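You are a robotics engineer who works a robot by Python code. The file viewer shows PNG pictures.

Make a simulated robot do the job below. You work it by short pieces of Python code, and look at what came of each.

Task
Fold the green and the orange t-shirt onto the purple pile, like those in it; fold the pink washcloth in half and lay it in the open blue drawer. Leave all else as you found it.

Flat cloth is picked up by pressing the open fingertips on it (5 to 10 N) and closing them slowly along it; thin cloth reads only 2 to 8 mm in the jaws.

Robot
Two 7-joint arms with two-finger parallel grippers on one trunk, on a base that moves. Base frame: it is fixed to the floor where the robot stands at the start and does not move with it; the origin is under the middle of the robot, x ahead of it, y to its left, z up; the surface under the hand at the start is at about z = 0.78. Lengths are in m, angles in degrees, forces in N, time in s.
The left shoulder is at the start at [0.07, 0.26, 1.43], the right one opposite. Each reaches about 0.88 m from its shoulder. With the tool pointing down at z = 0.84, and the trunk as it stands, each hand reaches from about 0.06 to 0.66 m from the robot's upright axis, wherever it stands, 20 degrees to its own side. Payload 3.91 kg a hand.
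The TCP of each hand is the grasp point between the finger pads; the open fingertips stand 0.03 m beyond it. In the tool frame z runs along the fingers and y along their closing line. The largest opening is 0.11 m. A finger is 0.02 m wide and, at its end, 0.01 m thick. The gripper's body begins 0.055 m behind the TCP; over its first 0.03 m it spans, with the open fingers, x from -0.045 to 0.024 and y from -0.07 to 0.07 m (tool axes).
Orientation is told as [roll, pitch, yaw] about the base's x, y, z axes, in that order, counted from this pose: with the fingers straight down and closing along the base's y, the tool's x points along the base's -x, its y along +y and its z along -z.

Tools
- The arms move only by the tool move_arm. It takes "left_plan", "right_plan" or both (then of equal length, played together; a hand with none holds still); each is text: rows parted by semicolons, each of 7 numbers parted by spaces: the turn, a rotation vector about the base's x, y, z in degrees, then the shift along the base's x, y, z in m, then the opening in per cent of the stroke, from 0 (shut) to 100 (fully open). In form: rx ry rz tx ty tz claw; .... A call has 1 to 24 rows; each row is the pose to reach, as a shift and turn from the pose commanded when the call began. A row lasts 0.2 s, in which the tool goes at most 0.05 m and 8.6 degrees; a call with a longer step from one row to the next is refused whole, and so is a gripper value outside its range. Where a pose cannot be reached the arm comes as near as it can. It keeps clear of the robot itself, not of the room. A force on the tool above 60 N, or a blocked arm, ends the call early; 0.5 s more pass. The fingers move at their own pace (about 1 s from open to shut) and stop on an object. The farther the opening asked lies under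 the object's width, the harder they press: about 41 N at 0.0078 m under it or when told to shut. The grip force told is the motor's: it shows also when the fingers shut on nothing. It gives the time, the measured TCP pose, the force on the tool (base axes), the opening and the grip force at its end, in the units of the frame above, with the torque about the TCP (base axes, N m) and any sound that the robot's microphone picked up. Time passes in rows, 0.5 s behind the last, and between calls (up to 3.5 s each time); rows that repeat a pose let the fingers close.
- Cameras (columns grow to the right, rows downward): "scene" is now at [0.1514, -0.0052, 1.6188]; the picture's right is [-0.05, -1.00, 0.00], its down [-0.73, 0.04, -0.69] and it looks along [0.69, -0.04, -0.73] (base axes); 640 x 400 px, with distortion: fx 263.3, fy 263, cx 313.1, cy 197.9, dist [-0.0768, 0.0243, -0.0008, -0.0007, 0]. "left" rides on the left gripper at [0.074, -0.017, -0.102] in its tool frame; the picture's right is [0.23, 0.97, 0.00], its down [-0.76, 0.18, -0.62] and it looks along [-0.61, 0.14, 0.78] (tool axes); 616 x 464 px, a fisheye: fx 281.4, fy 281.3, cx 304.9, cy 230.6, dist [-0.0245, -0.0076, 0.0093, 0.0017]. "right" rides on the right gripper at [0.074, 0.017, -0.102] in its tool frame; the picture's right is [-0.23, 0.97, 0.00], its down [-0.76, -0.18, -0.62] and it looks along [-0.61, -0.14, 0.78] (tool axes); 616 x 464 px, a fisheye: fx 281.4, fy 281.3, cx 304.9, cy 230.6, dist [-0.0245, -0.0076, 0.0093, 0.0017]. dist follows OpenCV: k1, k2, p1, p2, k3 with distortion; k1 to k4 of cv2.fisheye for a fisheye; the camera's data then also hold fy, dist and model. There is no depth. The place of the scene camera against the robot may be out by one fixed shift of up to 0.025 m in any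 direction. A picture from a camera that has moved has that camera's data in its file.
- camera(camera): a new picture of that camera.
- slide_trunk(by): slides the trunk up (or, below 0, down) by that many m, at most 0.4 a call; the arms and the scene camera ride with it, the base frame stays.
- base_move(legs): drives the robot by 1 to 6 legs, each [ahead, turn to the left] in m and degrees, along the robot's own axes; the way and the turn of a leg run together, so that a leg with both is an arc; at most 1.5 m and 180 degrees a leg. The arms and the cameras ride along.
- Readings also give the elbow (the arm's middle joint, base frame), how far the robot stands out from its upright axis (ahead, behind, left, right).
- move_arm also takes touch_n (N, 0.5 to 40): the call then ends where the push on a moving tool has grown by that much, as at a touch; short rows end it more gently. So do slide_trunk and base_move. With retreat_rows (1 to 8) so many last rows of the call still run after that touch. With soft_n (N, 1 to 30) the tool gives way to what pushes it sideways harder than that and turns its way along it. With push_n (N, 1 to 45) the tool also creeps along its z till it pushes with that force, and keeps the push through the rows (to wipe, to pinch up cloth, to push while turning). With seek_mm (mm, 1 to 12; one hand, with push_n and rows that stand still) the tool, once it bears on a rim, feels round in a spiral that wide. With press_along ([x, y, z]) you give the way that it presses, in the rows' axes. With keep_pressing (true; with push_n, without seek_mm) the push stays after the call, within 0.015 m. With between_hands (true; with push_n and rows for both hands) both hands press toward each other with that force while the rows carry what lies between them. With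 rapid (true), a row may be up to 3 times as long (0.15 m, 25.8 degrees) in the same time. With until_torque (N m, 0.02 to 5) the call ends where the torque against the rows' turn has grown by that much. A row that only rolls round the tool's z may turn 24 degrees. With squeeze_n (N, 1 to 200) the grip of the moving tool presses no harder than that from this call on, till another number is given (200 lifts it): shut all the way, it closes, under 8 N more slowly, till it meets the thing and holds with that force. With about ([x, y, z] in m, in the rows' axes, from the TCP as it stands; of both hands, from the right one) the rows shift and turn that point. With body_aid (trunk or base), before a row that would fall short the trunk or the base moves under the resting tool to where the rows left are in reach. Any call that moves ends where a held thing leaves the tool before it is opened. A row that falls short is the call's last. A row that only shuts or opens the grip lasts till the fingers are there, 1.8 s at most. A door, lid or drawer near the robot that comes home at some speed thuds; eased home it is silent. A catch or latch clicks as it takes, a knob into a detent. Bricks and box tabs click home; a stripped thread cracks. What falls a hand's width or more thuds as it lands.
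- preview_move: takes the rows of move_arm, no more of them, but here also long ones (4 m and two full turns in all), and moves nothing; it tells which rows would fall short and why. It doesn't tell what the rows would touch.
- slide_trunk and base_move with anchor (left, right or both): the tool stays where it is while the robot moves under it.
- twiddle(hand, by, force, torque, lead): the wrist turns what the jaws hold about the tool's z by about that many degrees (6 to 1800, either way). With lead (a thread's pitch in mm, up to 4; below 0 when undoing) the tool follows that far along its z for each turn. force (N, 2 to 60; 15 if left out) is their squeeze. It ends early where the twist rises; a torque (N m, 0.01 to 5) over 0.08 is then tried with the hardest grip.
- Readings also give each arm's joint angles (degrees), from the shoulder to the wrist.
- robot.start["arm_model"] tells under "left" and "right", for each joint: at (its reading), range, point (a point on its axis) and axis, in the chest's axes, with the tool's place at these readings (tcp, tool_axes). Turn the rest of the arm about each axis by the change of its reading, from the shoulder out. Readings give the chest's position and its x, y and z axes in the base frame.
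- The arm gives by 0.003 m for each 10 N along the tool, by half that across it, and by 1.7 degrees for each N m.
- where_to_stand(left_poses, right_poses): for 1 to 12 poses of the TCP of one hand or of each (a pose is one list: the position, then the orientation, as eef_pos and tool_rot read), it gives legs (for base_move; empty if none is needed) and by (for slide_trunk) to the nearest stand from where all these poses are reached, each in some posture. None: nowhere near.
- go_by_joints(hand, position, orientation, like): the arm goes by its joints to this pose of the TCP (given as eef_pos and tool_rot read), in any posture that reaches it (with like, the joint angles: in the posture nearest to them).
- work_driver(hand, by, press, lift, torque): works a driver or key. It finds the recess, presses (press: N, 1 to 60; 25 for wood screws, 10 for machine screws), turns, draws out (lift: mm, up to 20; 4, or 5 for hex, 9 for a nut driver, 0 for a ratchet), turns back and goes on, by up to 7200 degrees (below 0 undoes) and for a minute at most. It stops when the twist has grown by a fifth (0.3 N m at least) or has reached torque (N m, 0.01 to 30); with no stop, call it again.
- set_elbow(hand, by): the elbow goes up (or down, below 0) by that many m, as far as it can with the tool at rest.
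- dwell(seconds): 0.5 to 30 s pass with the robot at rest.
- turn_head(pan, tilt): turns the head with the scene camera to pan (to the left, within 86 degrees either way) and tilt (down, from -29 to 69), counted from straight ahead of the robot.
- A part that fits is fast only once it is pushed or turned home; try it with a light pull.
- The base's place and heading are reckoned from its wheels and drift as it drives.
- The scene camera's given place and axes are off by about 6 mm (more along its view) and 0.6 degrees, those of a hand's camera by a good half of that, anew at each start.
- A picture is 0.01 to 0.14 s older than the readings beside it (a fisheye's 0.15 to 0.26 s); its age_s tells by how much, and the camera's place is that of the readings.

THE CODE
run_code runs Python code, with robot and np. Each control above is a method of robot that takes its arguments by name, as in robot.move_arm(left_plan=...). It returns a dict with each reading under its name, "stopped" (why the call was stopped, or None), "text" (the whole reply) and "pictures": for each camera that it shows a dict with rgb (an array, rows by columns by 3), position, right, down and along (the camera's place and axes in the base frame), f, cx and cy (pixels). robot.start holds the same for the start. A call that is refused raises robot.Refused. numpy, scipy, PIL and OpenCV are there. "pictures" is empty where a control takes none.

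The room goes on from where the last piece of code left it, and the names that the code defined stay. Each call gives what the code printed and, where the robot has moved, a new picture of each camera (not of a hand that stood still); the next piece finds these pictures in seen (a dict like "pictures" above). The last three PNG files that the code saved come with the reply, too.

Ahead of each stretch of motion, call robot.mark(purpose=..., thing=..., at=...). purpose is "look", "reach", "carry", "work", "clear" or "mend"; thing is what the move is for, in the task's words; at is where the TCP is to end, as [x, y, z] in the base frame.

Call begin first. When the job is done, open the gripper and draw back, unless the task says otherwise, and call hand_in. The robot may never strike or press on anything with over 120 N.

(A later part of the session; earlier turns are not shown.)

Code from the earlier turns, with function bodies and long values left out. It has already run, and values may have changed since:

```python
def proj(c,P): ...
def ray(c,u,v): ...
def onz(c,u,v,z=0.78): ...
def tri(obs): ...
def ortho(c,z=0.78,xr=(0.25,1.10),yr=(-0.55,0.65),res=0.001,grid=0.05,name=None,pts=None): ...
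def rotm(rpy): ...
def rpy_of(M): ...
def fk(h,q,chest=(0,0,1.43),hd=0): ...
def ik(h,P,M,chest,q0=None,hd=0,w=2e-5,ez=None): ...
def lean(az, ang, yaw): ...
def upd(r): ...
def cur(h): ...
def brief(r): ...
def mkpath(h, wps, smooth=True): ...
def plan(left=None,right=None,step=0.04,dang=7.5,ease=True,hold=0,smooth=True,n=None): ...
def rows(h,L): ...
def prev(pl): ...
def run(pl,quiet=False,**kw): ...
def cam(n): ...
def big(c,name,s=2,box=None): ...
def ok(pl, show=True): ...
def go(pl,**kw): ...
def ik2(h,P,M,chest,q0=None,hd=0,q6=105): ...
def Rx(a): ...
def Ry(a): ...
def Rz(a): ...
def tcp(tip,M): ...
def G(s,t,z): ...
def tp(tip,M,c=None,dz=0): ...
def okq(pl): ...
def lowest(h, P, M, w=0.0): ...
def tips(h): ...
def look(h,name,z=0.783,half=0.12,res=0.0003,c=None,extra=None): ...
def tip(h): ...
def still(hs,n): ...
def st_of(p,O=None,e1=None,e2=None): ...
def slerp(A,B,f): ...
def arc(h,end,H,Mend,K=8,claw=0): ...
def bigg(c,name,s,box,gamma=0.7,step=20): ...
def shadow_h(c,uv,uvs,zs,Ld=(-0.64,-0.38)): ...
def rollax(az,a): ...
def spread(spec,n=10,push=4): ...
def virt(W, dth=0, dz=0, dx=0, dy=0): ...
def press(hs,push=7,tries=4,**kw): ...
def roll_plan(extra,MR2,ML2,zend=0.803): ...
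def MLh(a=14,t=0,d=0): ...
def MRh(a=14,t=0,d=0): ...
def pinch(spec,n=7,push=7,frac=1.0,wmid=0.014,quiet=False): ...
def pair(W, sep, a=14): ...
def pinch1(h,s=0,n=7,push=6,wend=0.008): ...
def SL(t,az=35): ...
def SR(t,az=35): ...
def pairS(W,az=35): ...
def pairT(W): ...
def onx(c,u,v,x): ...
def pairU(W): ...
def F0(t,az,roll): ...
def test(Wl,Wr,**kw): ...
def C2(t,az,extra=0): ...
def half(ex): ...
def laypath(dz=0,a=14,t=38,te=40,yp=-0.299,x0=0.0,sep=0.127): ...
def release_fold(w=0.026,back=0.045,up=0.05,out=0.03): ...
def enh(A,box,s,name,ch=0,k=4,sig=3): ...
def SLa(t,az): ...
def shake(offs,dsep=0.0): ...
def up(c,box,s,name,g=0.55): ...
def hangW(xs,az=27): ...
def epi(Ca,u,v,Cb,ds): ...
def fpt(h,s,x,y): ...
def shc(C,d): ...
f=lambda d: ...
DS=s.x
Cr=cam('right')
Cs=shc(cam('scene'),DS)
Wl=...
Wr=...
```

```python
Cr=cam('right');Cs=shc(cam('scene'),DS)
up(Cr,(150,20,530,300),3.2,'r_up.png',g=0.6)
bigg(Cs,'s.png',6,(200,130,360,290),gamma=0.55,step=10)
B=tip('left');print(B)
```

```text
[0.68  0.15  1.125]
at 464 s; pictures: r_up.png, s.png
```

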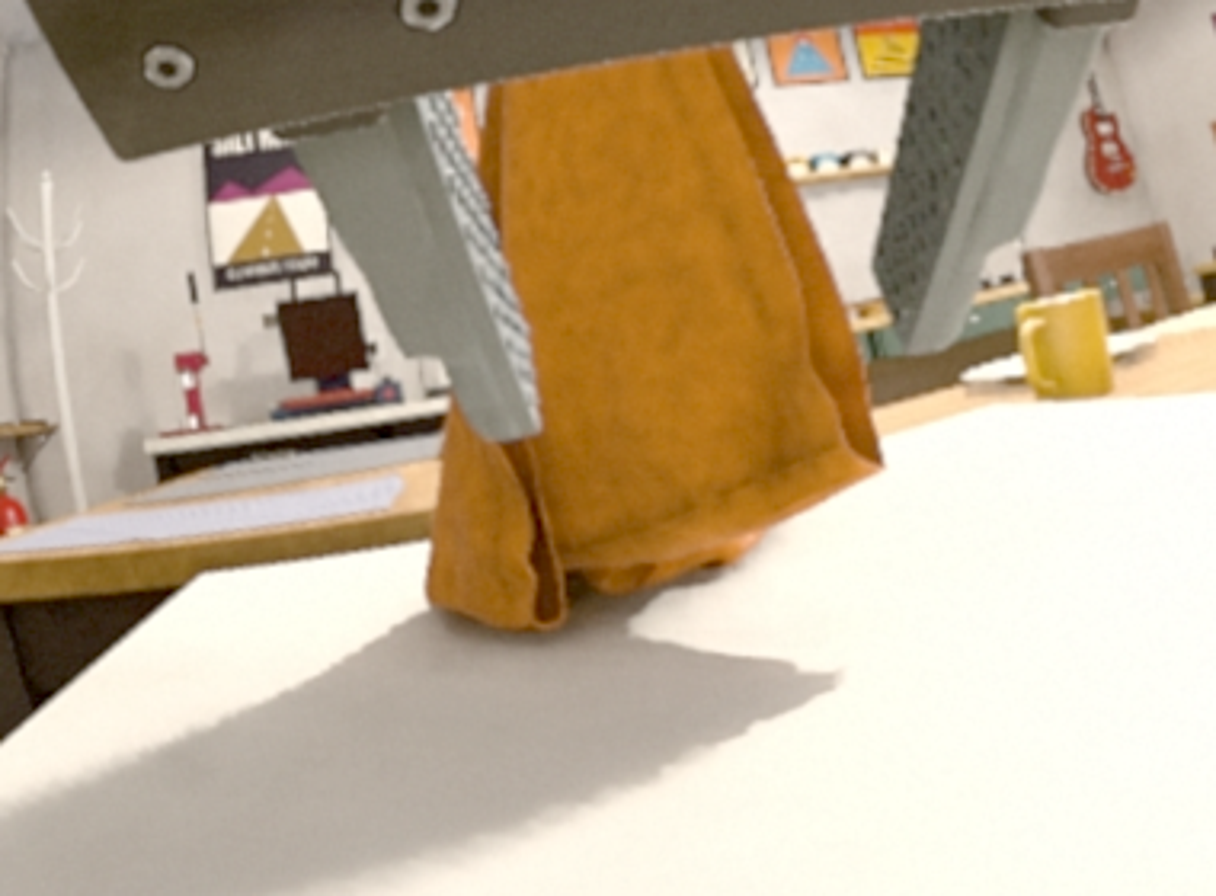

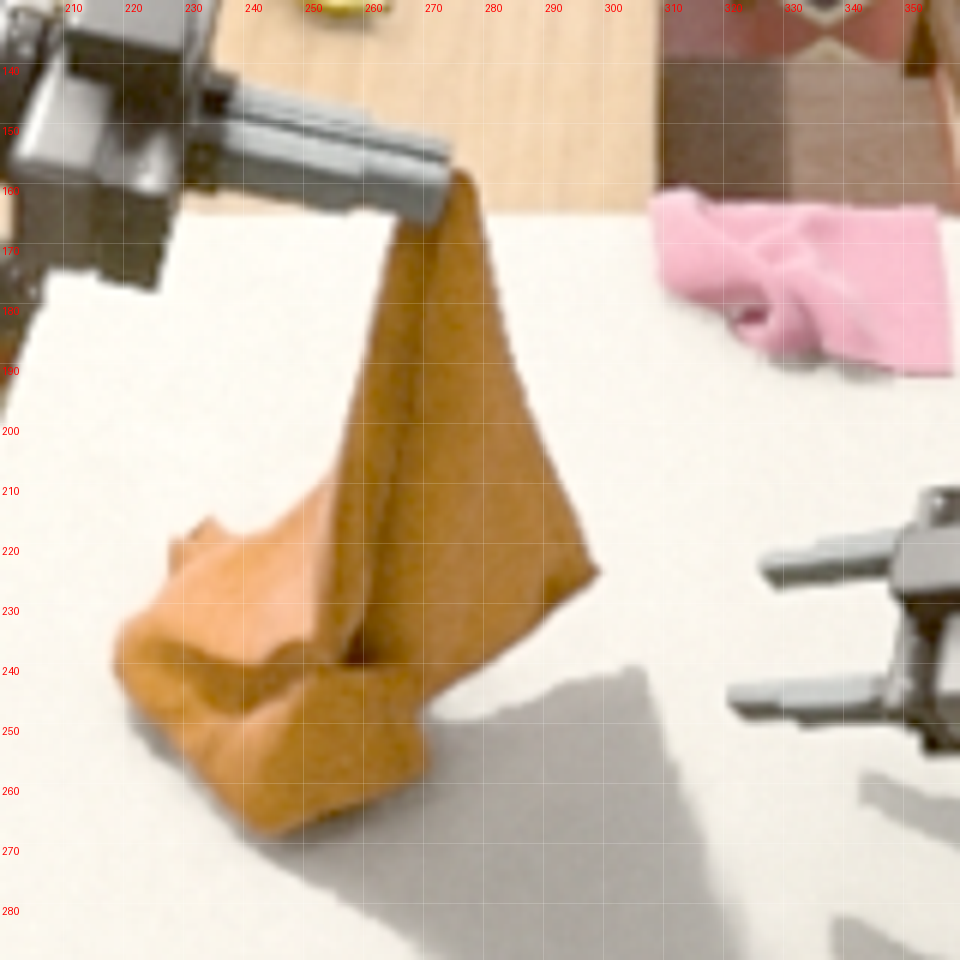

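```python
A,e=tri([(Cr,530-884/3.2-0.5,300-466/3.2-0.5),(Cs,299,224.5)]); print(A,e,np.linalg.norm(A-B))
print('seam1'); epi(Cr,530-760/3.2,300-525/3.2,Cs,np.arange(0.22,0.34,0.015))
print('seam2'); epi(Cr,530-620/3.2,300-565/3.2,Cs,np.arange(0.24,0.36,0.015))
print('hem near'); epi(Cr,530-805/3.2,300-340/3.2,Cs,np.arange(0.2,0.3,0.015))
print('hem far'); epi(Cr,530-852/3.2,300-340/3.2,Cs,np.arange(0.2,0.3,0.015))
bigg(Cr,'r.png',8,(235,110,365,230),gamma=0.6,step=10)
```

```text
[0.714 0.11  0.827] [array([ 2.6, -2.1]), array([ 0.3, -0.9])] 0.3027074252584747
seam1
   0.22 [0.67  0.093 0.826] [305.2 236.2] dB 0.304
   0.235 [0.675 0.107 0.823] [300.6 235.2] dB 0.305
   0.25 [0.681 0.121 0.82 ] [296.  234.3] dB 0.306
   0.265 [0.686 0.134 0.817] [291.6 233.4] dB 0.308
   0.28 [0.692 0.148 0.814] [287.2 232.4] dB 0.311
   0.295 [0.697 0.162 0.811] [282.8 231.5] dB 0.315
   0.31 [0.703 0.175 0.808] [278.5 230.6] dB 0.319
   0.325 [0.708 0.189 0.805] [274.3 229.7] dB 0.324
   0.34 [0.714 0.202 0.802] [270.1 228.8] dB 0.329
seam2
   0.24 [0.641 0.122 0.819] [295.5 246.6] dB 0.310
   0.255 [0.644 0.136 0.816] [290.7 246.3] dB 0.312
   0.27 [0.647 0.151 0.812] [285.9 246. ] dB 0.314
   0.285 [0.65  0.165 0.809] [281.1 245.7] dB 0.318
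   0.3 [0.653 0.179 0.806] [276.5 245.3] dB 0.322
   0.315 [0.656 0.194 0.802] [271.8 245. ] dB 0.326
   0.33 [0.66  0.208 0.799] [267.3 244.7] dB 0.331
   0.345 [0.663 0.222 0.796] [262.8 244.4] dB 0.337
hem near
   0.2 [0.68  0.072 0.869] [312.4 225.3] dB 0.268
   0.215 [0.687 0.085 0.868] [307.6 223.5] dB 0.265
   0.23 [0.694 0.099 0.868] [302.9 221.6] dB 0.262
   0.245 [0.701 0.112 0.868] [298.3 219.8] dB 0.261
   0.26 [0.707 0.125 0.868] [293.6 218. ] dB 0.260
   0.275 [0.714 0.139 0.868] [289.1 216.3] dB 0.260
   0.29 [0.721 0.152 0.867] [284.6 214.5] dB 0.261
hem far
   0.2 [0.689 0.067 0.866] [314. 223.] dB 0.272
   0.215 [0.697 0.08  0.866] [309.4 221. ] dB 0.269
   0.23 [0.704 0.093 0.866] [304.8 219. ] dB 0.266
   0.245 [0.712 0.106 0.865] [300.3 217.1] dB 0.265
   0.26 [0.719 0.119 0.865] [295.9 215.2] dB 0.265
   0.275 [0.727 0.132 0.865] [291.5 213.3] dB 0.265
   0.29 [0.734 0.145 0.864] [287.2 211.4] dB 0.266
at 464 s; pictures: r.png
```

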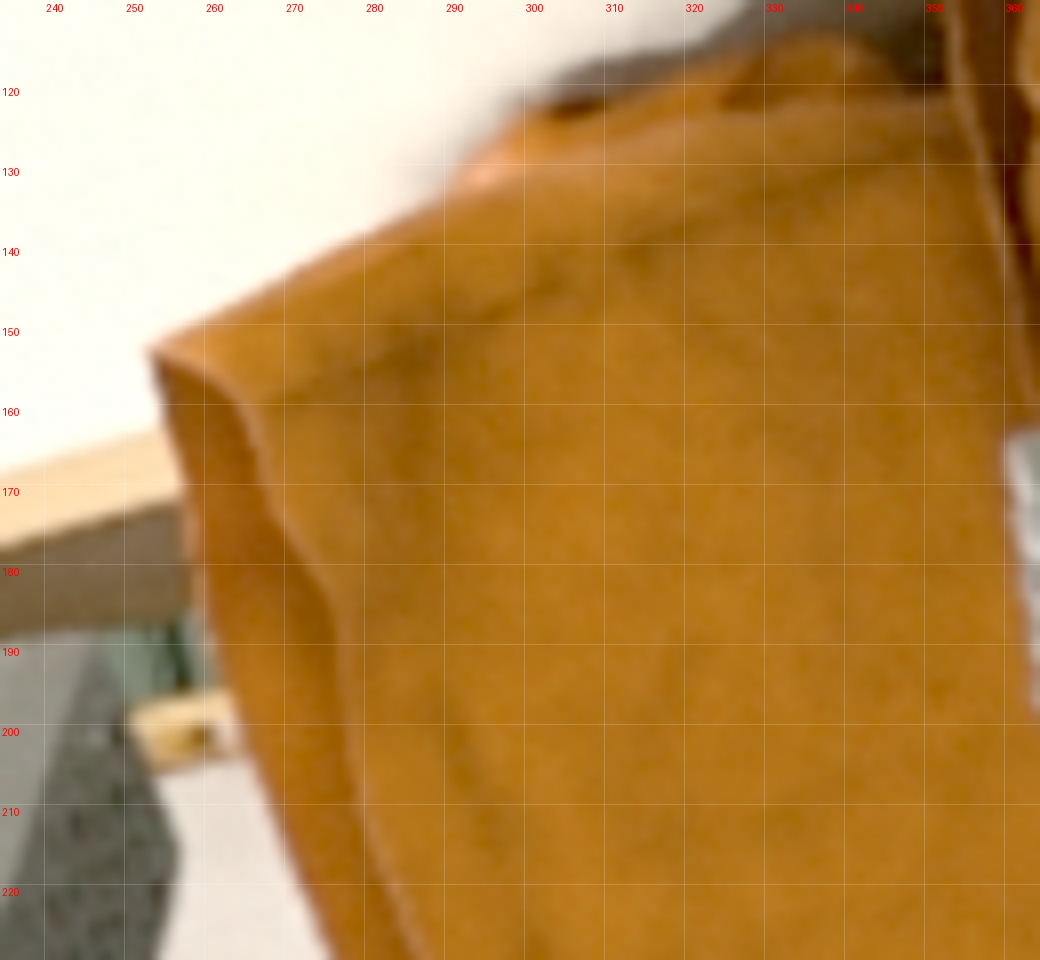

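```python
G=np.array([0.702,0.131,0.829])
for az in (110,102,95,88):
    d=np.array([np.cos(np.radians(az)),np.sin(np.radians(az)),0])
    Wr=[tp(G-0.06*d+[0.004,0,0.02],SR(60,az-4),55),tp(G,SR(60,az),50)]
    print(az); test(None,Wr)
```

```text
110
preview(7 rows): every row is in reach
102
preview(6 rows): every row is in reach
95
preview(5 rows): every row is in reach
88
preview(5 rows): every row is in reach
at 464 s; pictures: scene
```

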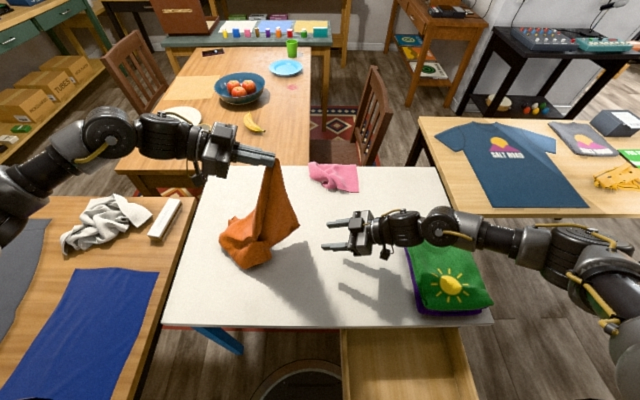

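```python
az=103; d=np.array([np.cos(np.radians(az)),np.sin(np.radians(az)),0])
Wr=[tp(G-0.06*d+[0.002,0,0.018],SR(60,az-4),55),tp(G,SR(60,az),48)]
robot.mark(purpose='reach',thing='orange t-shirt hem corner',at=list(Wr[-1][0]))
r=go(plan(right=Wr,step=0.03))
Cr=cam('right');Cs=shc(cam('scene'),DS)
up(Cr,(170,60,450,290),4,'r_up.png',g=0.6)
bigg(Cs,'s.png',9,(250,180,360,270),gamma=0.55,step=10)
```

```text
t 465.5 stopped: None
  left [0.68, 0.1781, 1.1342] [-1.3, -72.2, -89.0] F [-0.2, -0.2, 0.0] w 0.0034 gf 8.4 q [64.5, 45.8, -63.7, 102.6, -40.1, 25.7, 62.7] el [0.49, 0.587, 1.194]
  right [0.7078, 0.1061, 0.8447] [0.7, -59.8, 102.1] F [-0.3, -1.2, -0.2] w 0.0543 gf 0.1 q [63.4, 2.7, -104.0, 36.9, -30.7, 49.6, 34.6] el [0.538, -0.175, 1.127]
  > right joints allow a turn about the tool's z of: [160.0, -260.0]
  chest [0.1413, 0.0863, 1.3034] base [0.1431, 0.0862, -1.7]
at 466 s; pictures: scene, right, r_up.png, s.png
```

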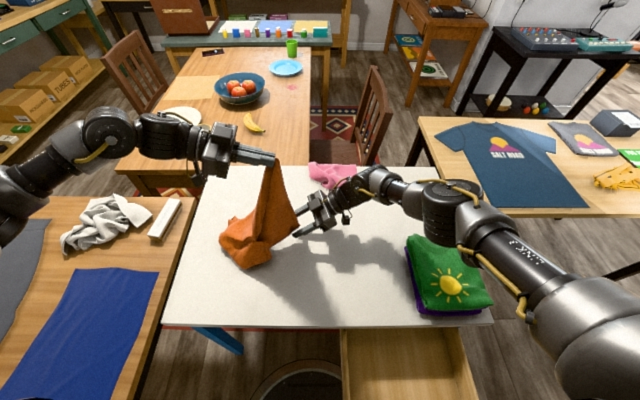

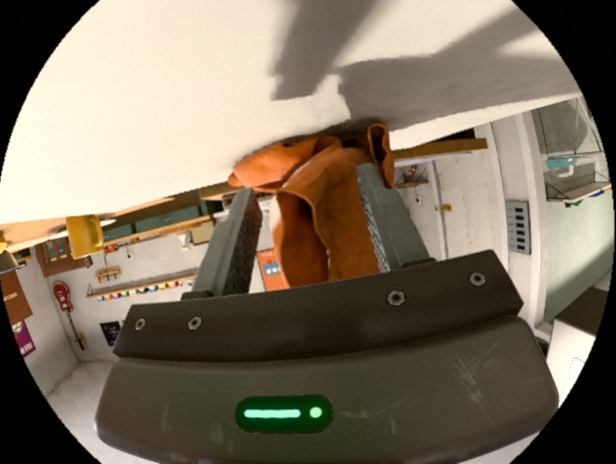

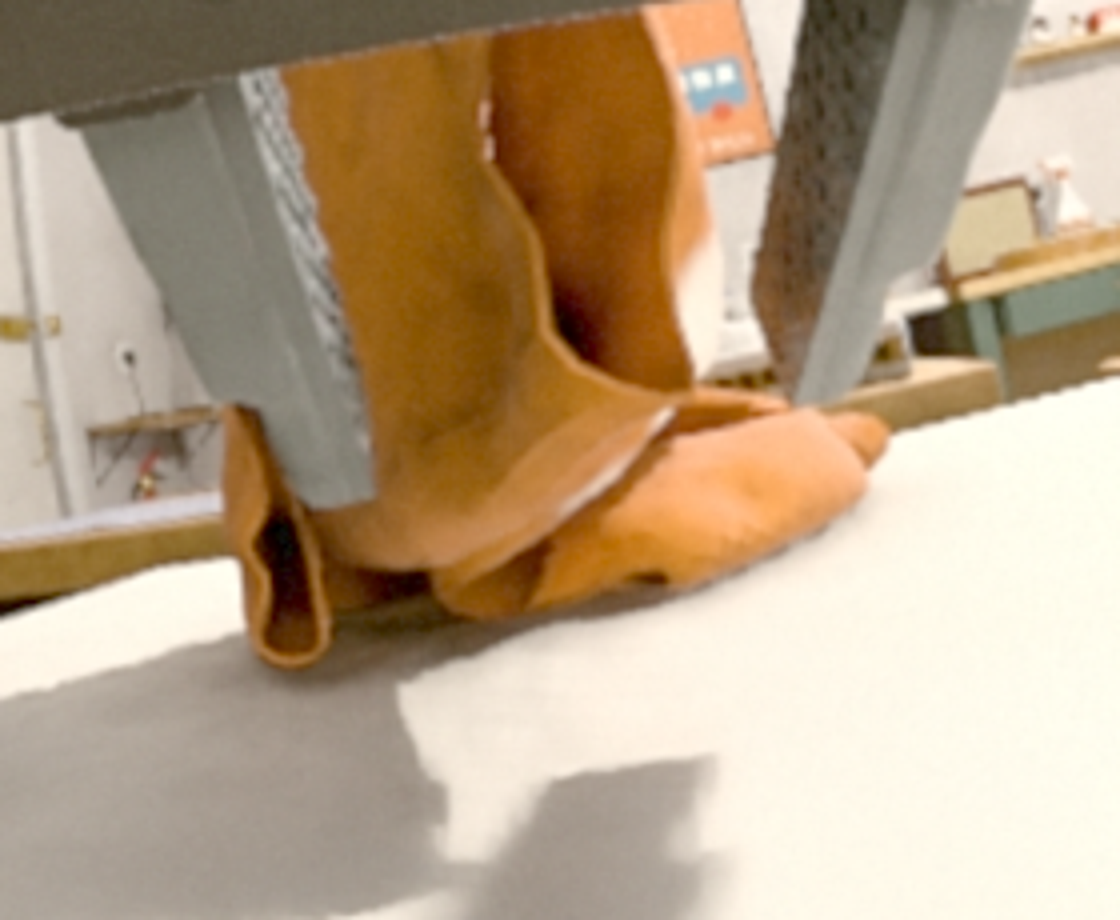

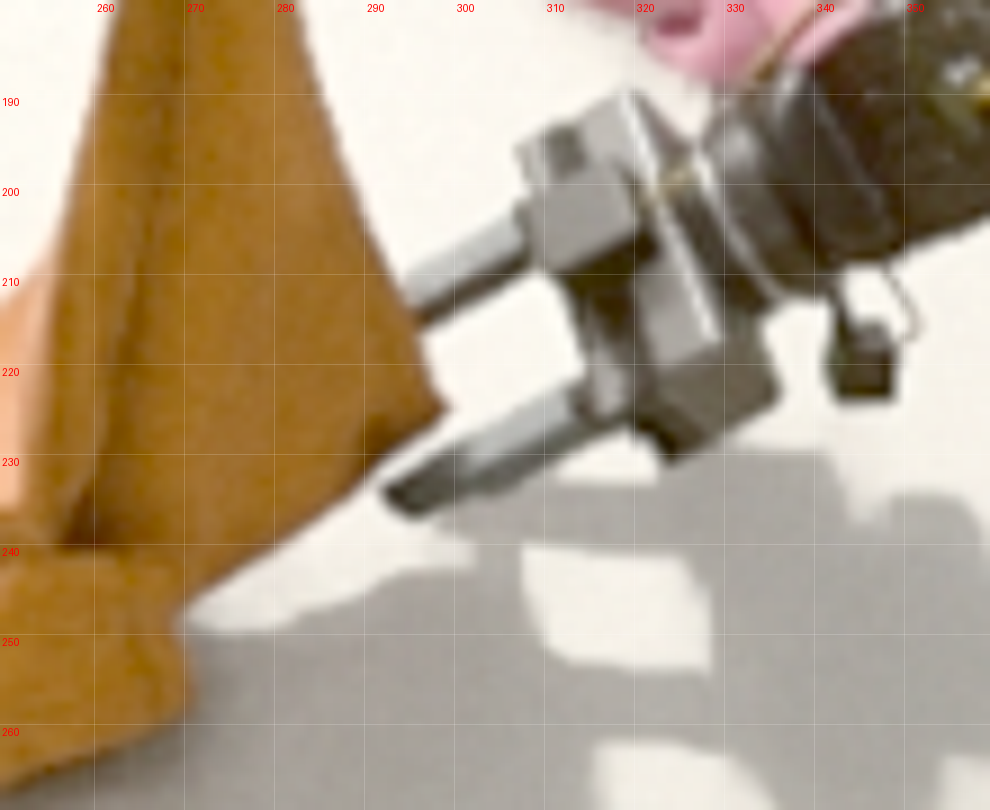

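```python
p,M=cur('right')
A2,e=tri([(Cr,277,189.5),(Cs,299,224.5)]); print(A2,e,'tool',M.T@(A2-p))
print('old A in tool',M.T@(A-p),proj(Cr,A))
d=ray(Cr,277,189.5); d/=np.linalg.norm(d)
for t in np.arange(0.12,0.165,0.008):
    P=Cr['position']+t*d; print(round(t,3),P,M.T@(P-p),proj(Cs,P))
print([np.round(proj(Cs,t),1) for t in tips('right')])
```

```text
[0.715 0.111 0.825] [array([ 4.2, -4.1]), array([-0.1, -0.9])] tool [ 0.015 -0.008  0.013]
old A in tool [ 0.014 -0.007  0.012] [283.574 187.564]
0.12 [0.717 0.1   0.827] [ 0.019 -0.008  0.002] [302.633 222.47 ]
0.128 [0.717 0.108 0.827] [ 0.015 -0.01   0.009] [300.01  222.615]
0.136 [0.717 0.116 0.827] [ 0.012 -0.011  0.016] [297.388 222.76 ]
0.144 [0.717 0.124 0.826] [ 0.008 -0.013  0.023] [294.766 222.904]
0.152 [0.717 0.132 0.826] [ 0.004 -0.015  0.029] [292.145 223.048]
0.16 [0.717 0.14  0.826] [ 0.    -0.017  0.036] [289.525 223.191]
[array([292.3, 233.1]), array([296. , 235.3]), array([296.7, 238.2]), array([293., 236.]), array([288.6, 218.1]), array([292.2, 220.6]), array([291.5, 218. ]), array([287.9, 215.5])]
at 466 s; pictures: none, as the robot has not moved
```

```python
p,M=cur('right'); q=p+M@np.array([0.001,-0.003,0.002])
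robot.mark(purpose='reach',thing='orange t-shirt hem corner',at=list(q))
r=run({'right':[(q,M,30),(q,M,12),(q,M,0),(q,M,0)]})
Wl=[tp([0.69,0.205,1.165],SL(72,75),0),tp([0.705,0.265,1.205],SL(72,52),0),tp([0.72,0.298,1.235],SL(72,36),0),tp([0.73,0.302,1.26],SL(72,30),0)]
Wr=[tp([0.70,0.095,0.91],SR(62,88),0),tp([0.705,0.055,1.03],SR(66,66),0),tp([0.72,0.03,1.155],SR(70,48),0),tp([0.73,0.018,1.26],SR(72,38),0)]
pl=plan(left=Wl,right=Wr,step=0.035); ok(pl)
print([round(float(np.linalg.norm(a[0]+0.03*a[1][:,2]-b[0]-0.03*b[1][:,2])),3) for a,b in zip(pl['left'],pl['right'])], np.linalg.norm(tip('left')-tip('right')))
up(cam('right'),(170,60,450,290),4,'r_up.png',g=0.6)
```

```text
t 467.5 stopped: None
  left [0.6801, 0.1784, 1.1341] [-1.3, -72.2, -88.9] F [-0.6, -0.1, -0.3] w 0.0034 gf 8.5 q [64.5, 45.8, -63.7, 102.6, -40.1, 25.7, 62.7] el [0.49, 0.587, 1.194]
  right [0.711, 0.1072, 0.8422] [0.8, -59.8, 101.9] F [-0.1, -1.0, -0.2] w 0.0026 gf 40.9 q [63.2, 1.4, -105.1, 34.0, -30.1, 51.4, 34.8] el [0.537, -0.166, 1.125]
  > right joints allow a turn about the tool's z of: [150.0, -270.0]
  chest [0.1413, 0.0867, 1.3034] base [0.1431, 0.0862, -1.7]
preview(14 rows): every row is in reach
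[0.294, 0.285, 0.279, 0.274, 0.273, 0.273, 0.273, 0.274, 0.277, 0.279, 0.279, 0.28, 0.282, 0.284] 0.2993946699309161
at 468 s; pictures: scene, right, r_up.png
```

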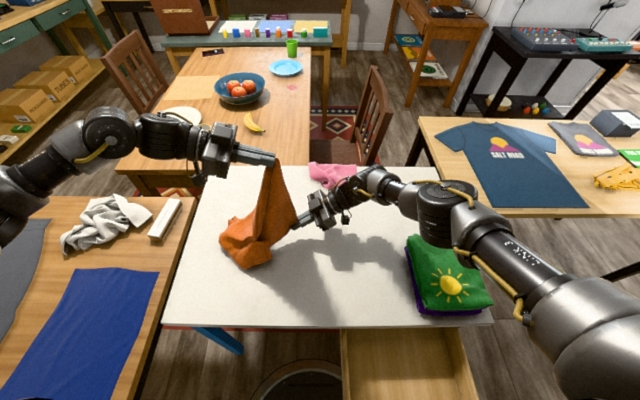

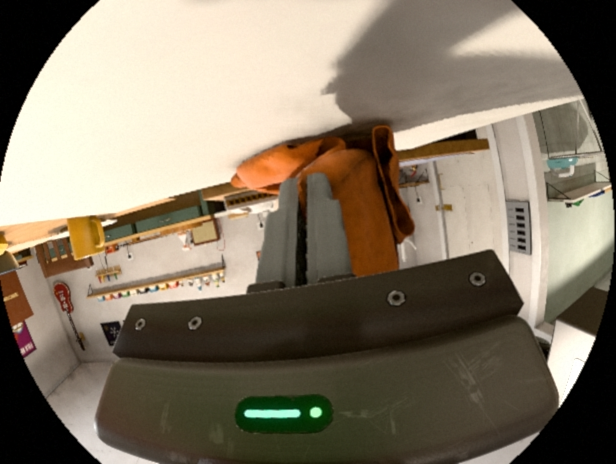

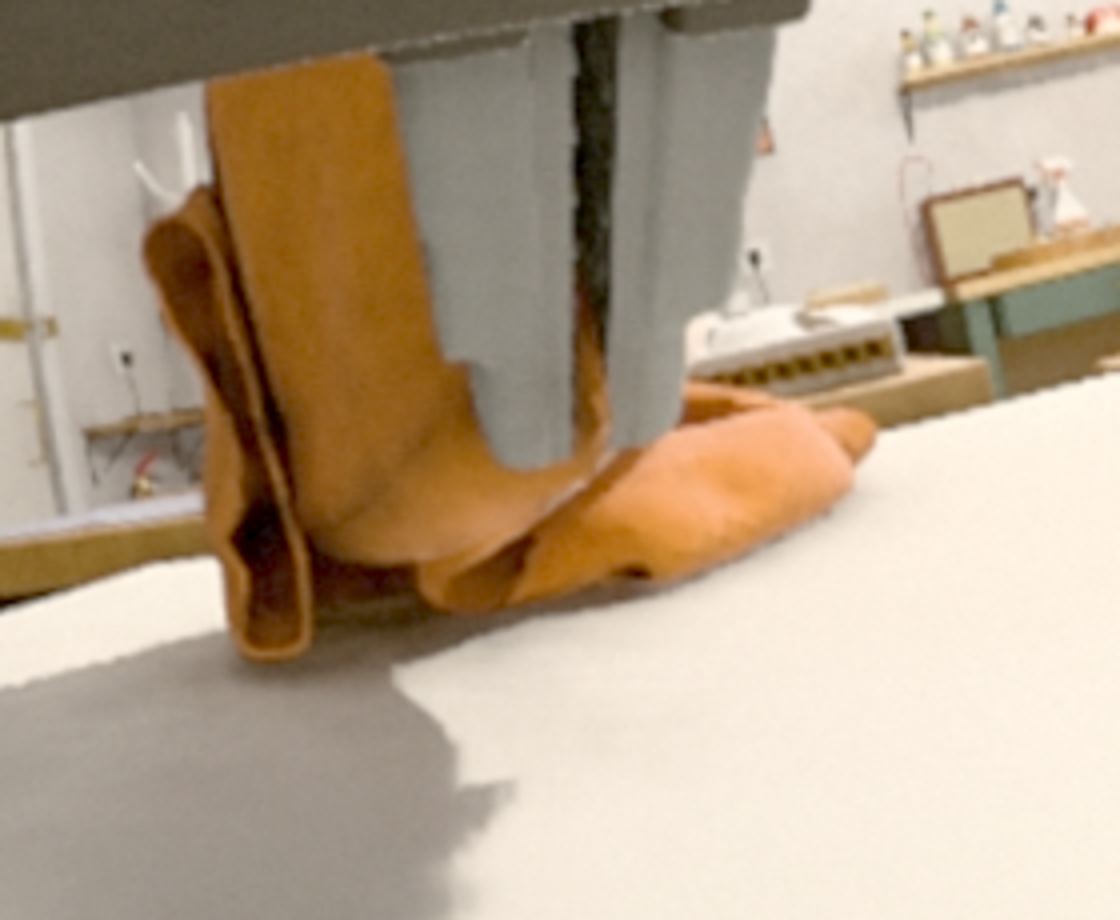

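```python
robot.mark(purpose='carry',thing='orange t-shirt',at=list(Wr[-1][0]))
r=go(pl)
```

```text
t 470.8 stopped: None
  left [0.7054, 0.3152, 1.2702] [0.0, -72.1, -29.8] F [-0.1, -3.2, -0.2] w 0.0036 gf 9.7 q [76.6, 62.5, -54.4, 133.5, -51.3, -31.7, 116.3] el [0.427, 0.661, 1.276]
  right [0.7074, 0.0009, 1.2702] [-1.1, -71.9, 39.2] F [-0.7, 2.8, -0.5] w 0.0026 gf 41.0 q [87.4, 37.7, -69.6, 126.1, -49.1, -39.3, 118.6] el [0.512, -0.395, 1.3]
  > left joints allow a turn about the tool's z of: [280.0, -50.0]
  > right joints allow a turn about the tool's z of: [50.0, -290.0]
  chest [0.1411, 0.0866, 1.3039] base [0.1431, 0.0862, -1.7]
at 471 s; pictures: scene, right, left
```

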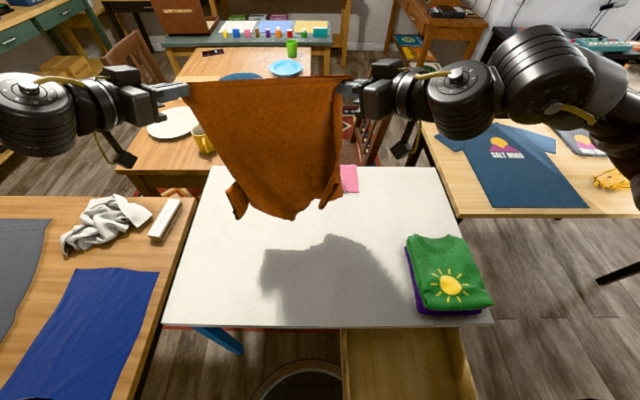

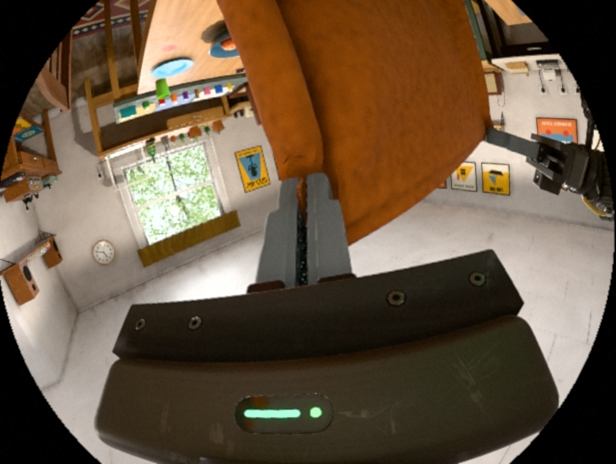

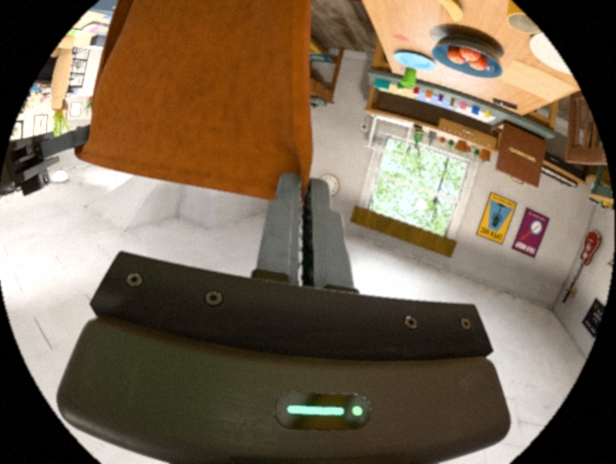

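```python
Cr=cam('right');Cl=cam('left');Cs=shc(cam('scene'),DS)
up(Cr,(100,0,580,260),2.4,'r_up.png',g=0.6)
up(Cl,(20,0,420,240),2.8,'l_up.png',g=0.6)
bigg(Cs,'s.png',5,(160,60,390,270),gamma=0.55)
```

```text
at 475 s; pictures: r_up.png, l_up.png, s.png
```

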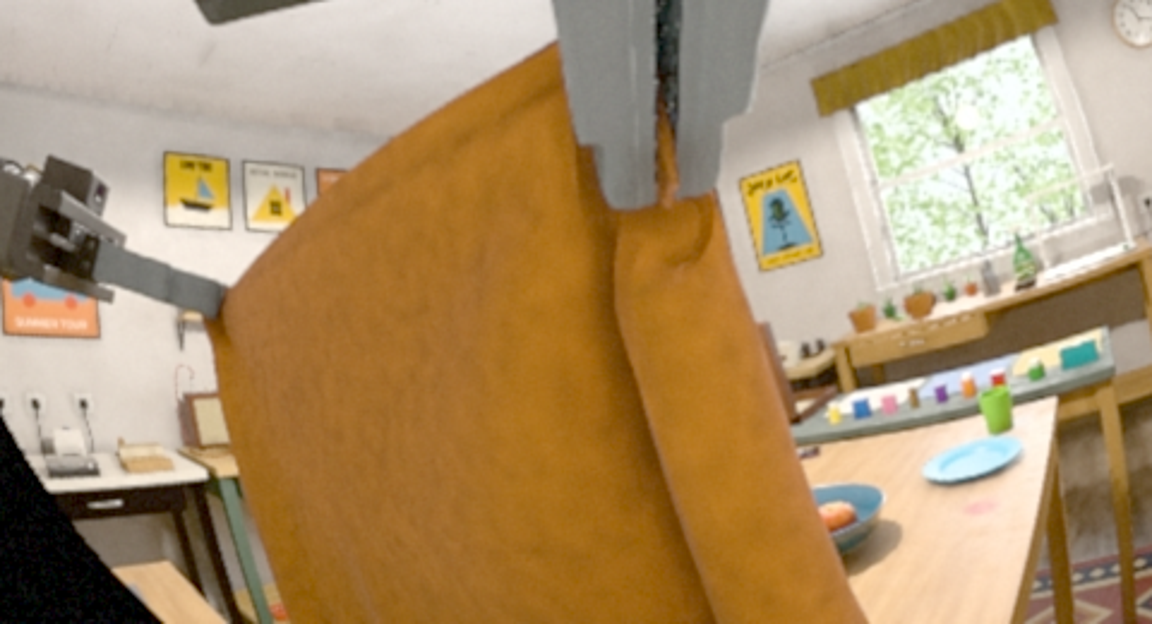

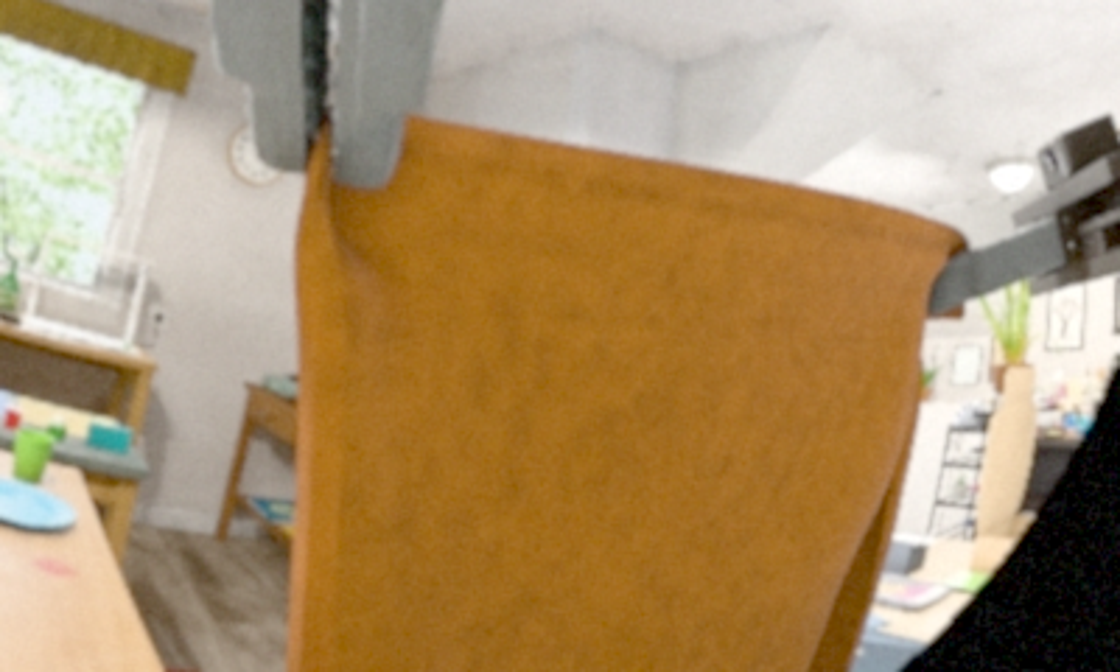

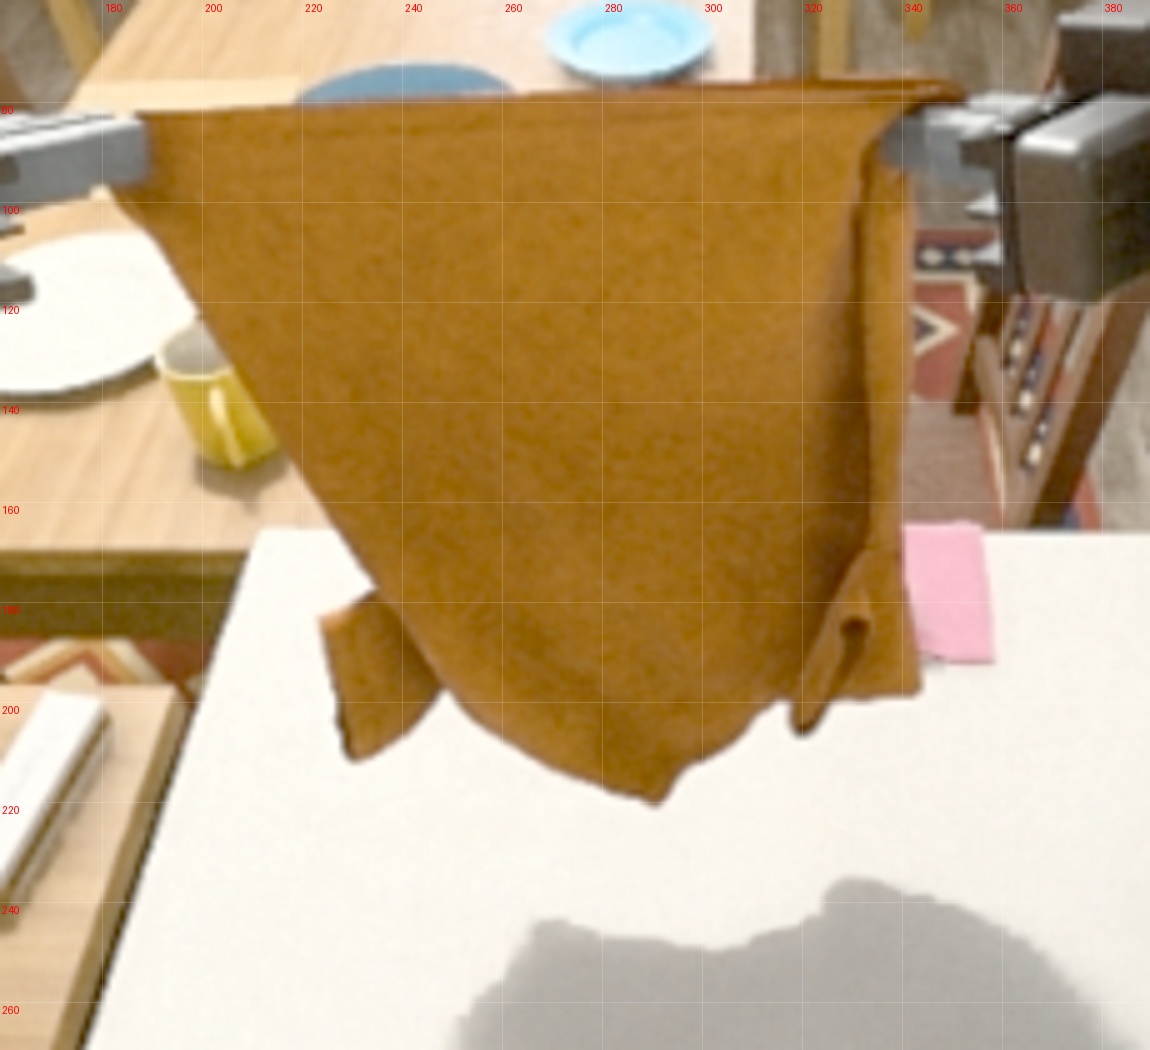

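```python
am=robot.start['arm_model']['right']
try: print([j['range'] for j in am['joints']])
except Exception as e: print(am)
for t,az in ((50,40),(40,40),(30,40),(40,65),(30,65),(20,65),(50,15),(60,0)):
    Wr=[tp([0.73,0.02,1.25],SR(t,az),0)]
    print(t,az,end=' '); test(None,Wr)
```

```text
{'at': [29.05, -3.56, 12.98, 77.32, -32.42, -107.77, 21.42], 'range': [[-66.0, 170.0], [-23.0, 147.0], [-147.0, 147.0], [2.0, 144.0], [-84.0, 84.0], [-115.0, 115.0], [-172.0, 172.0]], 'point': [[0.0698, -0.1877, 0.0001], [0.0698, -0.2601, 0.0001], [0.1248, -0.2531, -0.0989], [0.2799, -0.2436, -0.3157], [0.5078, -0.2878, -0.2853], [0.5765, -0.2608, -0.2616], [0.5765, -0.2609, -0.3166]], 'axis': [[0.0, -1.0, 0.0], [-0.8741, 0.0, -0.4858], [0.4848, 0.062, -0.8724], [-0.1669, -0.9726, -0.1619], [0.2846, 0.1097, -0.9523], [0.3651, -0.931, 0.0019], [0.0005, -0.0018, -1.0]], 'slides': [False, False, False, False, False, False, False], 'tcp': [0.5766, -0.2611, -0.4516], 'tool_axes': [[-1.0, 0.0, -0.0005], [0.0, 1.0, -0.0018], [0.0005, -0.0018, -1.0]]}
50 40 preview(4 rows): every row is in reach
40 40 preview(6 rows): every row is in reach
30 40 preview(7 rows): every row is in reach
40 65 preview(7 rows): every row is in reach
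30 65 preview(8 rows): every row is in reach
20 65 preview(9 rows): every row is in reach
50 15 preview(6 rows): every row is in reach
60 0 preview(7 rows): right hand would fall short: row 4, 5, 6, 7 (row 4: joint 5, 7 at its end (1 is at the shoulder); short by 0.002 m and 3.0 degrees; another posture of the arm reaches the last pose; with body_aid the robot looks for a place from which the rows are in reach)
at 475 s; pictures: scene
```

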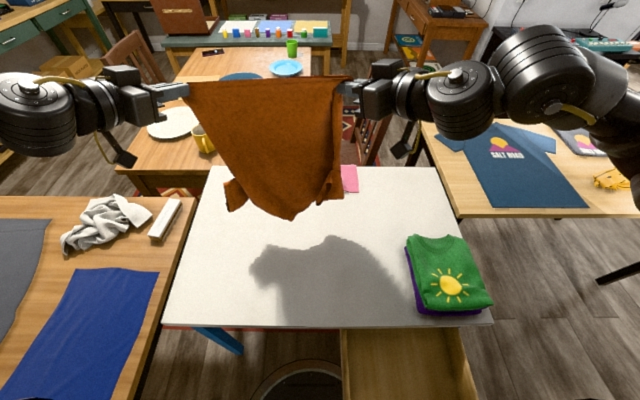

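```python
Wr=[tp([0.733,0.021,1.254],SR(48,52),0),tp([0.733,0.015,1.247],SR(22,65),0)]
robot.mark(purpose='carry',thing='orange t-shirt',at=list(Wr[-1][0]))
r=go(plan(right=Wr,step=0.03))
```

```text
t 477.4 stopped: None
  left [0.7055, 0.316, 1.2696] [0.3, -72.0, -30.1] F [-0.6, -0.7, -0.1] w 0.0034 gf 7.7 q [76.6, 62.5, -54.4, 133.5, -51.4, -31.7, 116.3] el [0.426, 0.661, 1.276]
  right [0.7279, 0.0048, 1.2739] [-0.2, -22.4, 65.0] F [0.0, 0.9, -1.0] w 0.0026 gf 40.4 q [117.4, 17.1, -94.5, 82.7, -72.9, 24.6, 96.6] el [0.53, -0.268, 1.472]
  > right joints allow a turn about the tool's z of: [80.0, -290.0]
  chest [0.1412, 0.0866, 1.3037] base [0.1431, 0.0862, -1.7]
at 477 s; pictures: scene, right
```

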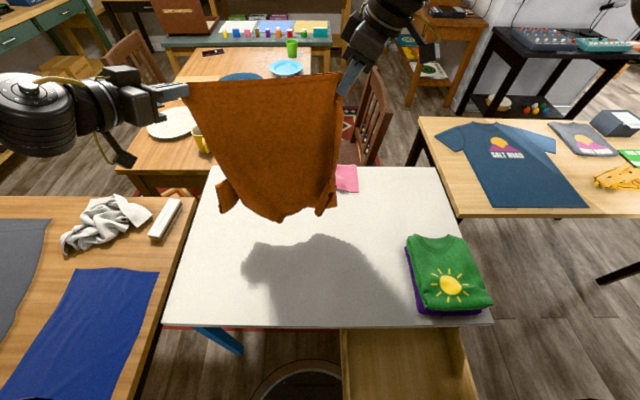

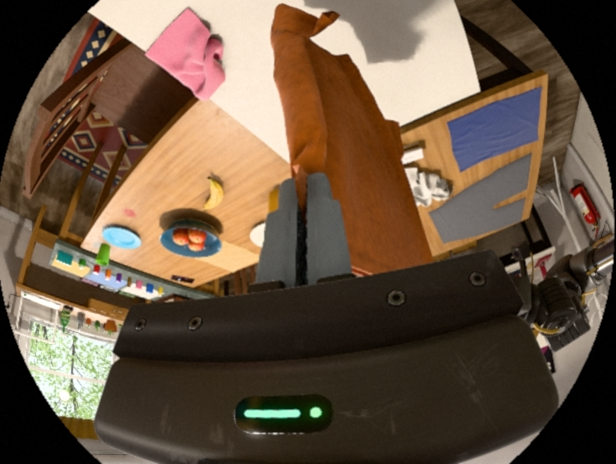

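```python
Cr=cam('right');Cl=cam('left');Cs=shc(cam('scene'),DS)
up(Cr,(100,0,580,300),2.4,'r_up.png',g=0.6)
bigg(Cs,'s.png',5,(160,60,400,270),gamma=0.55)
```

```text
at 480 s; pictures: r_up.png, s.png
```

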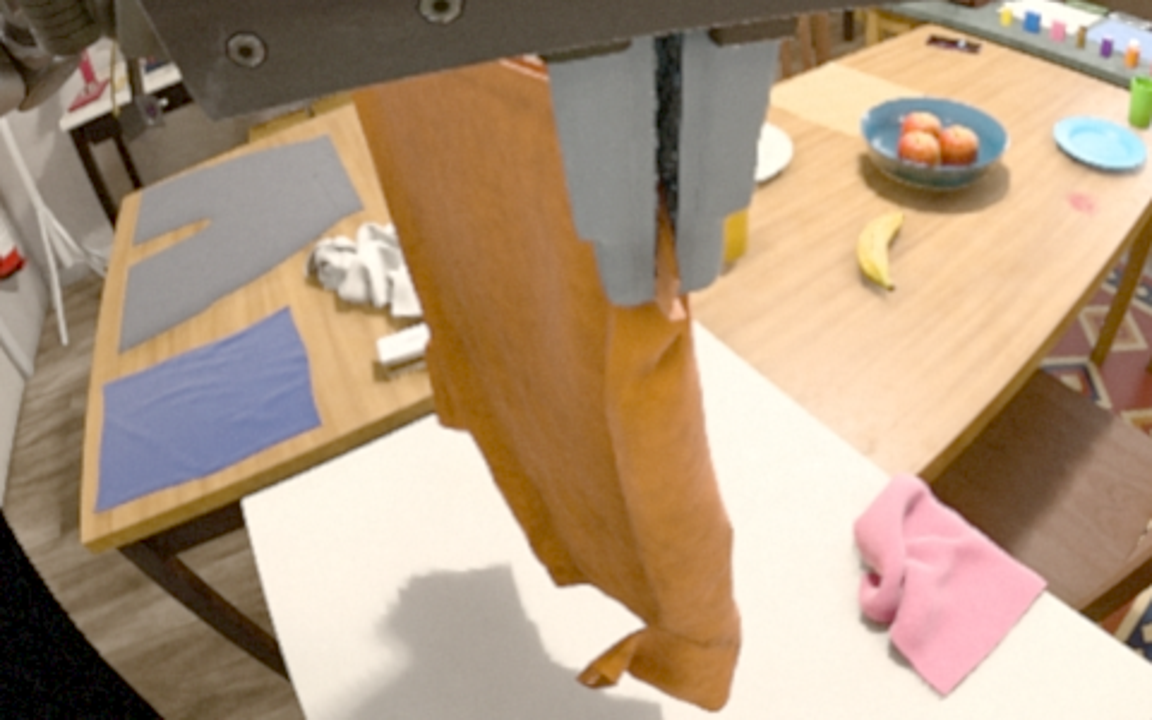

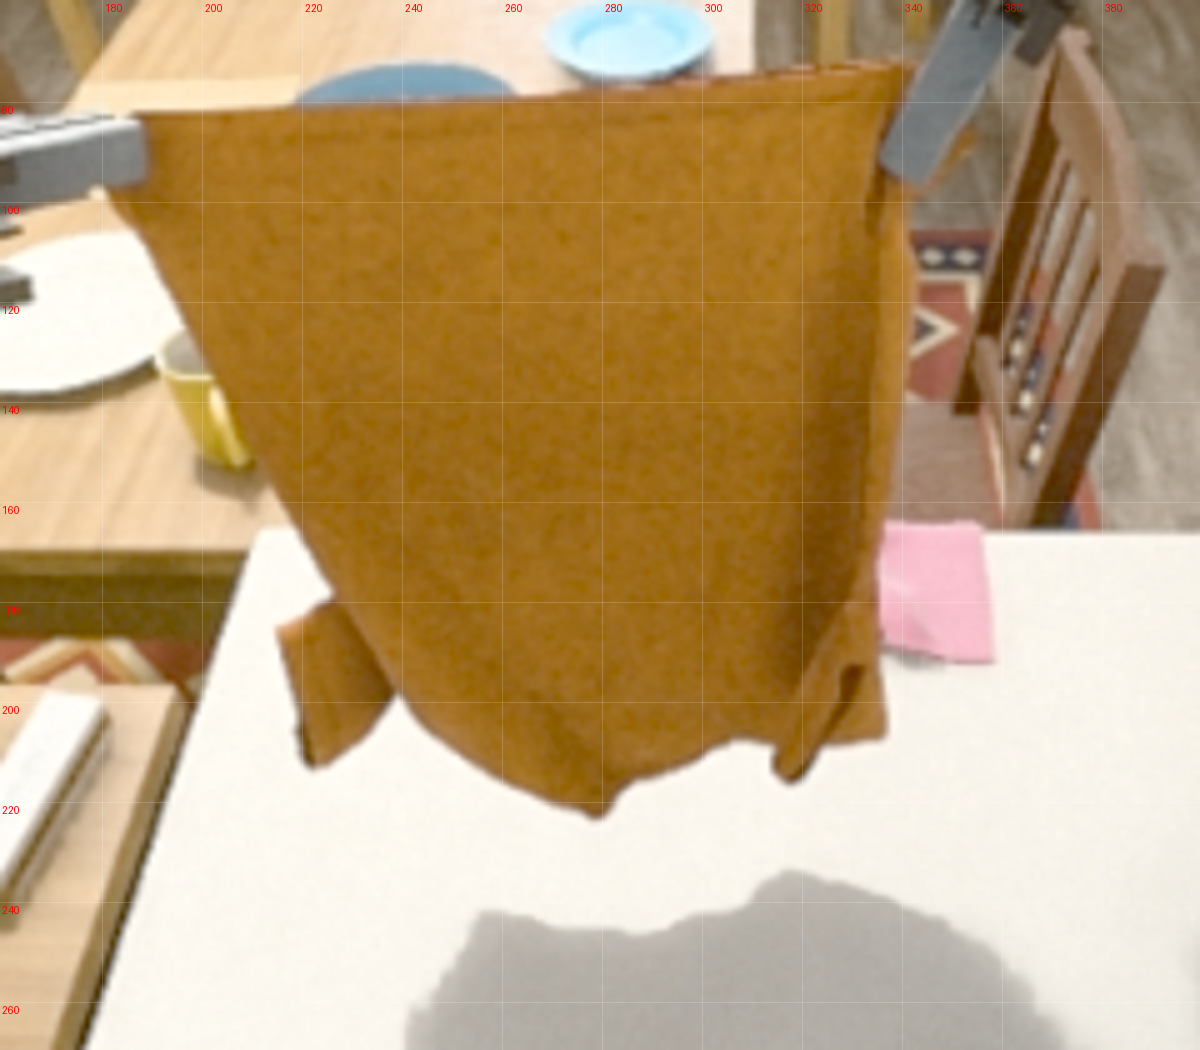

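```python
def hemR(E,M): return tp(np.array(E)+M@np.array([0.01,0,0.021]),M,0)
def hemL(E,M): return tp(np.array(E)+M@np.array([0.008,0,0.004]),M,0)
p,M=cur('right'); ER=p+M@np.array([-0.01,0,0.009]); p,M=cur('left'); EL=p+M@np.array([-0.008,0,0.026]); print(EL,ER,np.linalg.norm(EL-ER))
def layW(pts,dy=0):
    Wl=[hemL([x,0.303+dy,z],SL(tl,30)) for x,z,tl,tr,ar in pts]
    Wr=[hemR([x,0.016+dy,z],SR(tr,ar)) for x,z,tl,tr,ar in pts]
    return Wl,Wr
pts=[(0.455,1.21,70,24,62),(0.472,1.17,68,26,58),(0.567,1.076,60,34,48),(0.685,0.956,52,46,36)]
Wl,Wr=layW(pts)
test(Wl,Wr,dx=-0.255)
```

```text
[0.729 0.302 1.269] [0.733 0.016 1.269] 0.2862334965525491
preview(11 rows): every row is in reach
at 480 s; pictures: scene
```

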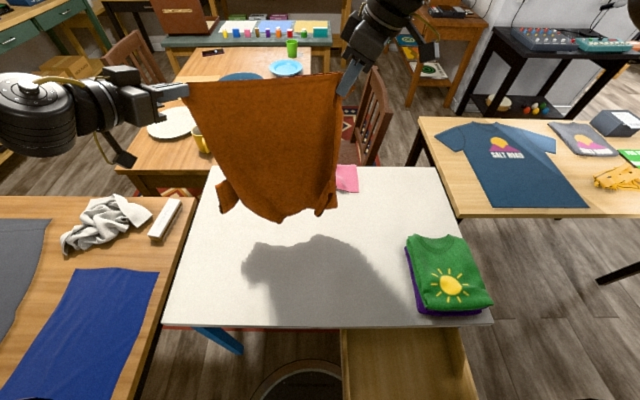

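```python
f=lambda x,y:(580-x/2.4-0.5,300-y/2.4-0.5)
for n,a,b in (('collar',f(560,586),(279,223)),('r cuff low',f(597,688),(317,216)),('r shoulder',f(715,710),(336,207)),('l cuff',f(442,425),(222,213)),('l cuff2',f(428,350),(215,186))):
    print(n,tri([(Cr,*a),(Cs,*b)]))
```

```text
collar (array([0.706, 0.169, 0.843]), [array([0.1, 1.1]), array([0.6, 0.5])])
r cuff low (array([0.678, 0.056, 0.915]), [array([0.4, 2.3]), array([1.2, 0.7])])
r shoulder (array([0.726, 0.002, 0.891]), [array([0.1, 0.5]), array([0.3, 0.1])])
l cuff (array([0.697, 0.318, 0.915]), [array([-0.,  1.]), array([0.5, 0.6])])
l cuff2 (array([0.713, 0.312, 1.005]), [array([-0.1,  2.9]), array([1.3, 1.7])])
at 480 s; pictures: none, as the robot has not moved
```

```python
robot.mark(purpose='carry',thing='orange t-shirt',at=[0.84,0.01,0.82])
r=upd(robot.base_move(legs=[[-0.255,0]])); brief(r)
pts=[(0.478,1.205,70,24,62),(0.50,1.163,68,26,58),(0.585,1.075,60,34,48),(0.69,0.965,52,46,36)]
Wl,Wr=layW(pts,dy=0.004)
pl=plan(left=Wl,right=Wr,step=0.022); ok(pl)
bigg(shc(cam('scene'),DS),'s.png',4,(160,60,400,290),gamma=0.55)
```

```text
t 481.2 stopped: None
  left [0.4483, 0.3217, 1.2719] [0.8, -72.2, -30.6] F [-0.5, -1.5, -0.1] w 0.0034 gf 8.7 q [76.6, 62.5, -54.4, 133.5, -51.5, -31.8, 116.3] el [0.175, 0.668, 1.276]
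  right [0.4702, 0.0102, 1.2765] [-0.1, -22.2, 64.7] F [-0.6, 0.5, -0.6] w 0.0026 gf 41.2 q [117.4, 16.8, -94.6, 82.1, -73.2, 25.1, 96.4] el [0.276, -0.261, 1.472]
  chest [-0.1165, 0.0936, 1.3037] base [-0.1143, 0.0981, -2.0]
preview(19 rows): every row is in reach
at 481 s; pictures: scene, right, left, s.png
```

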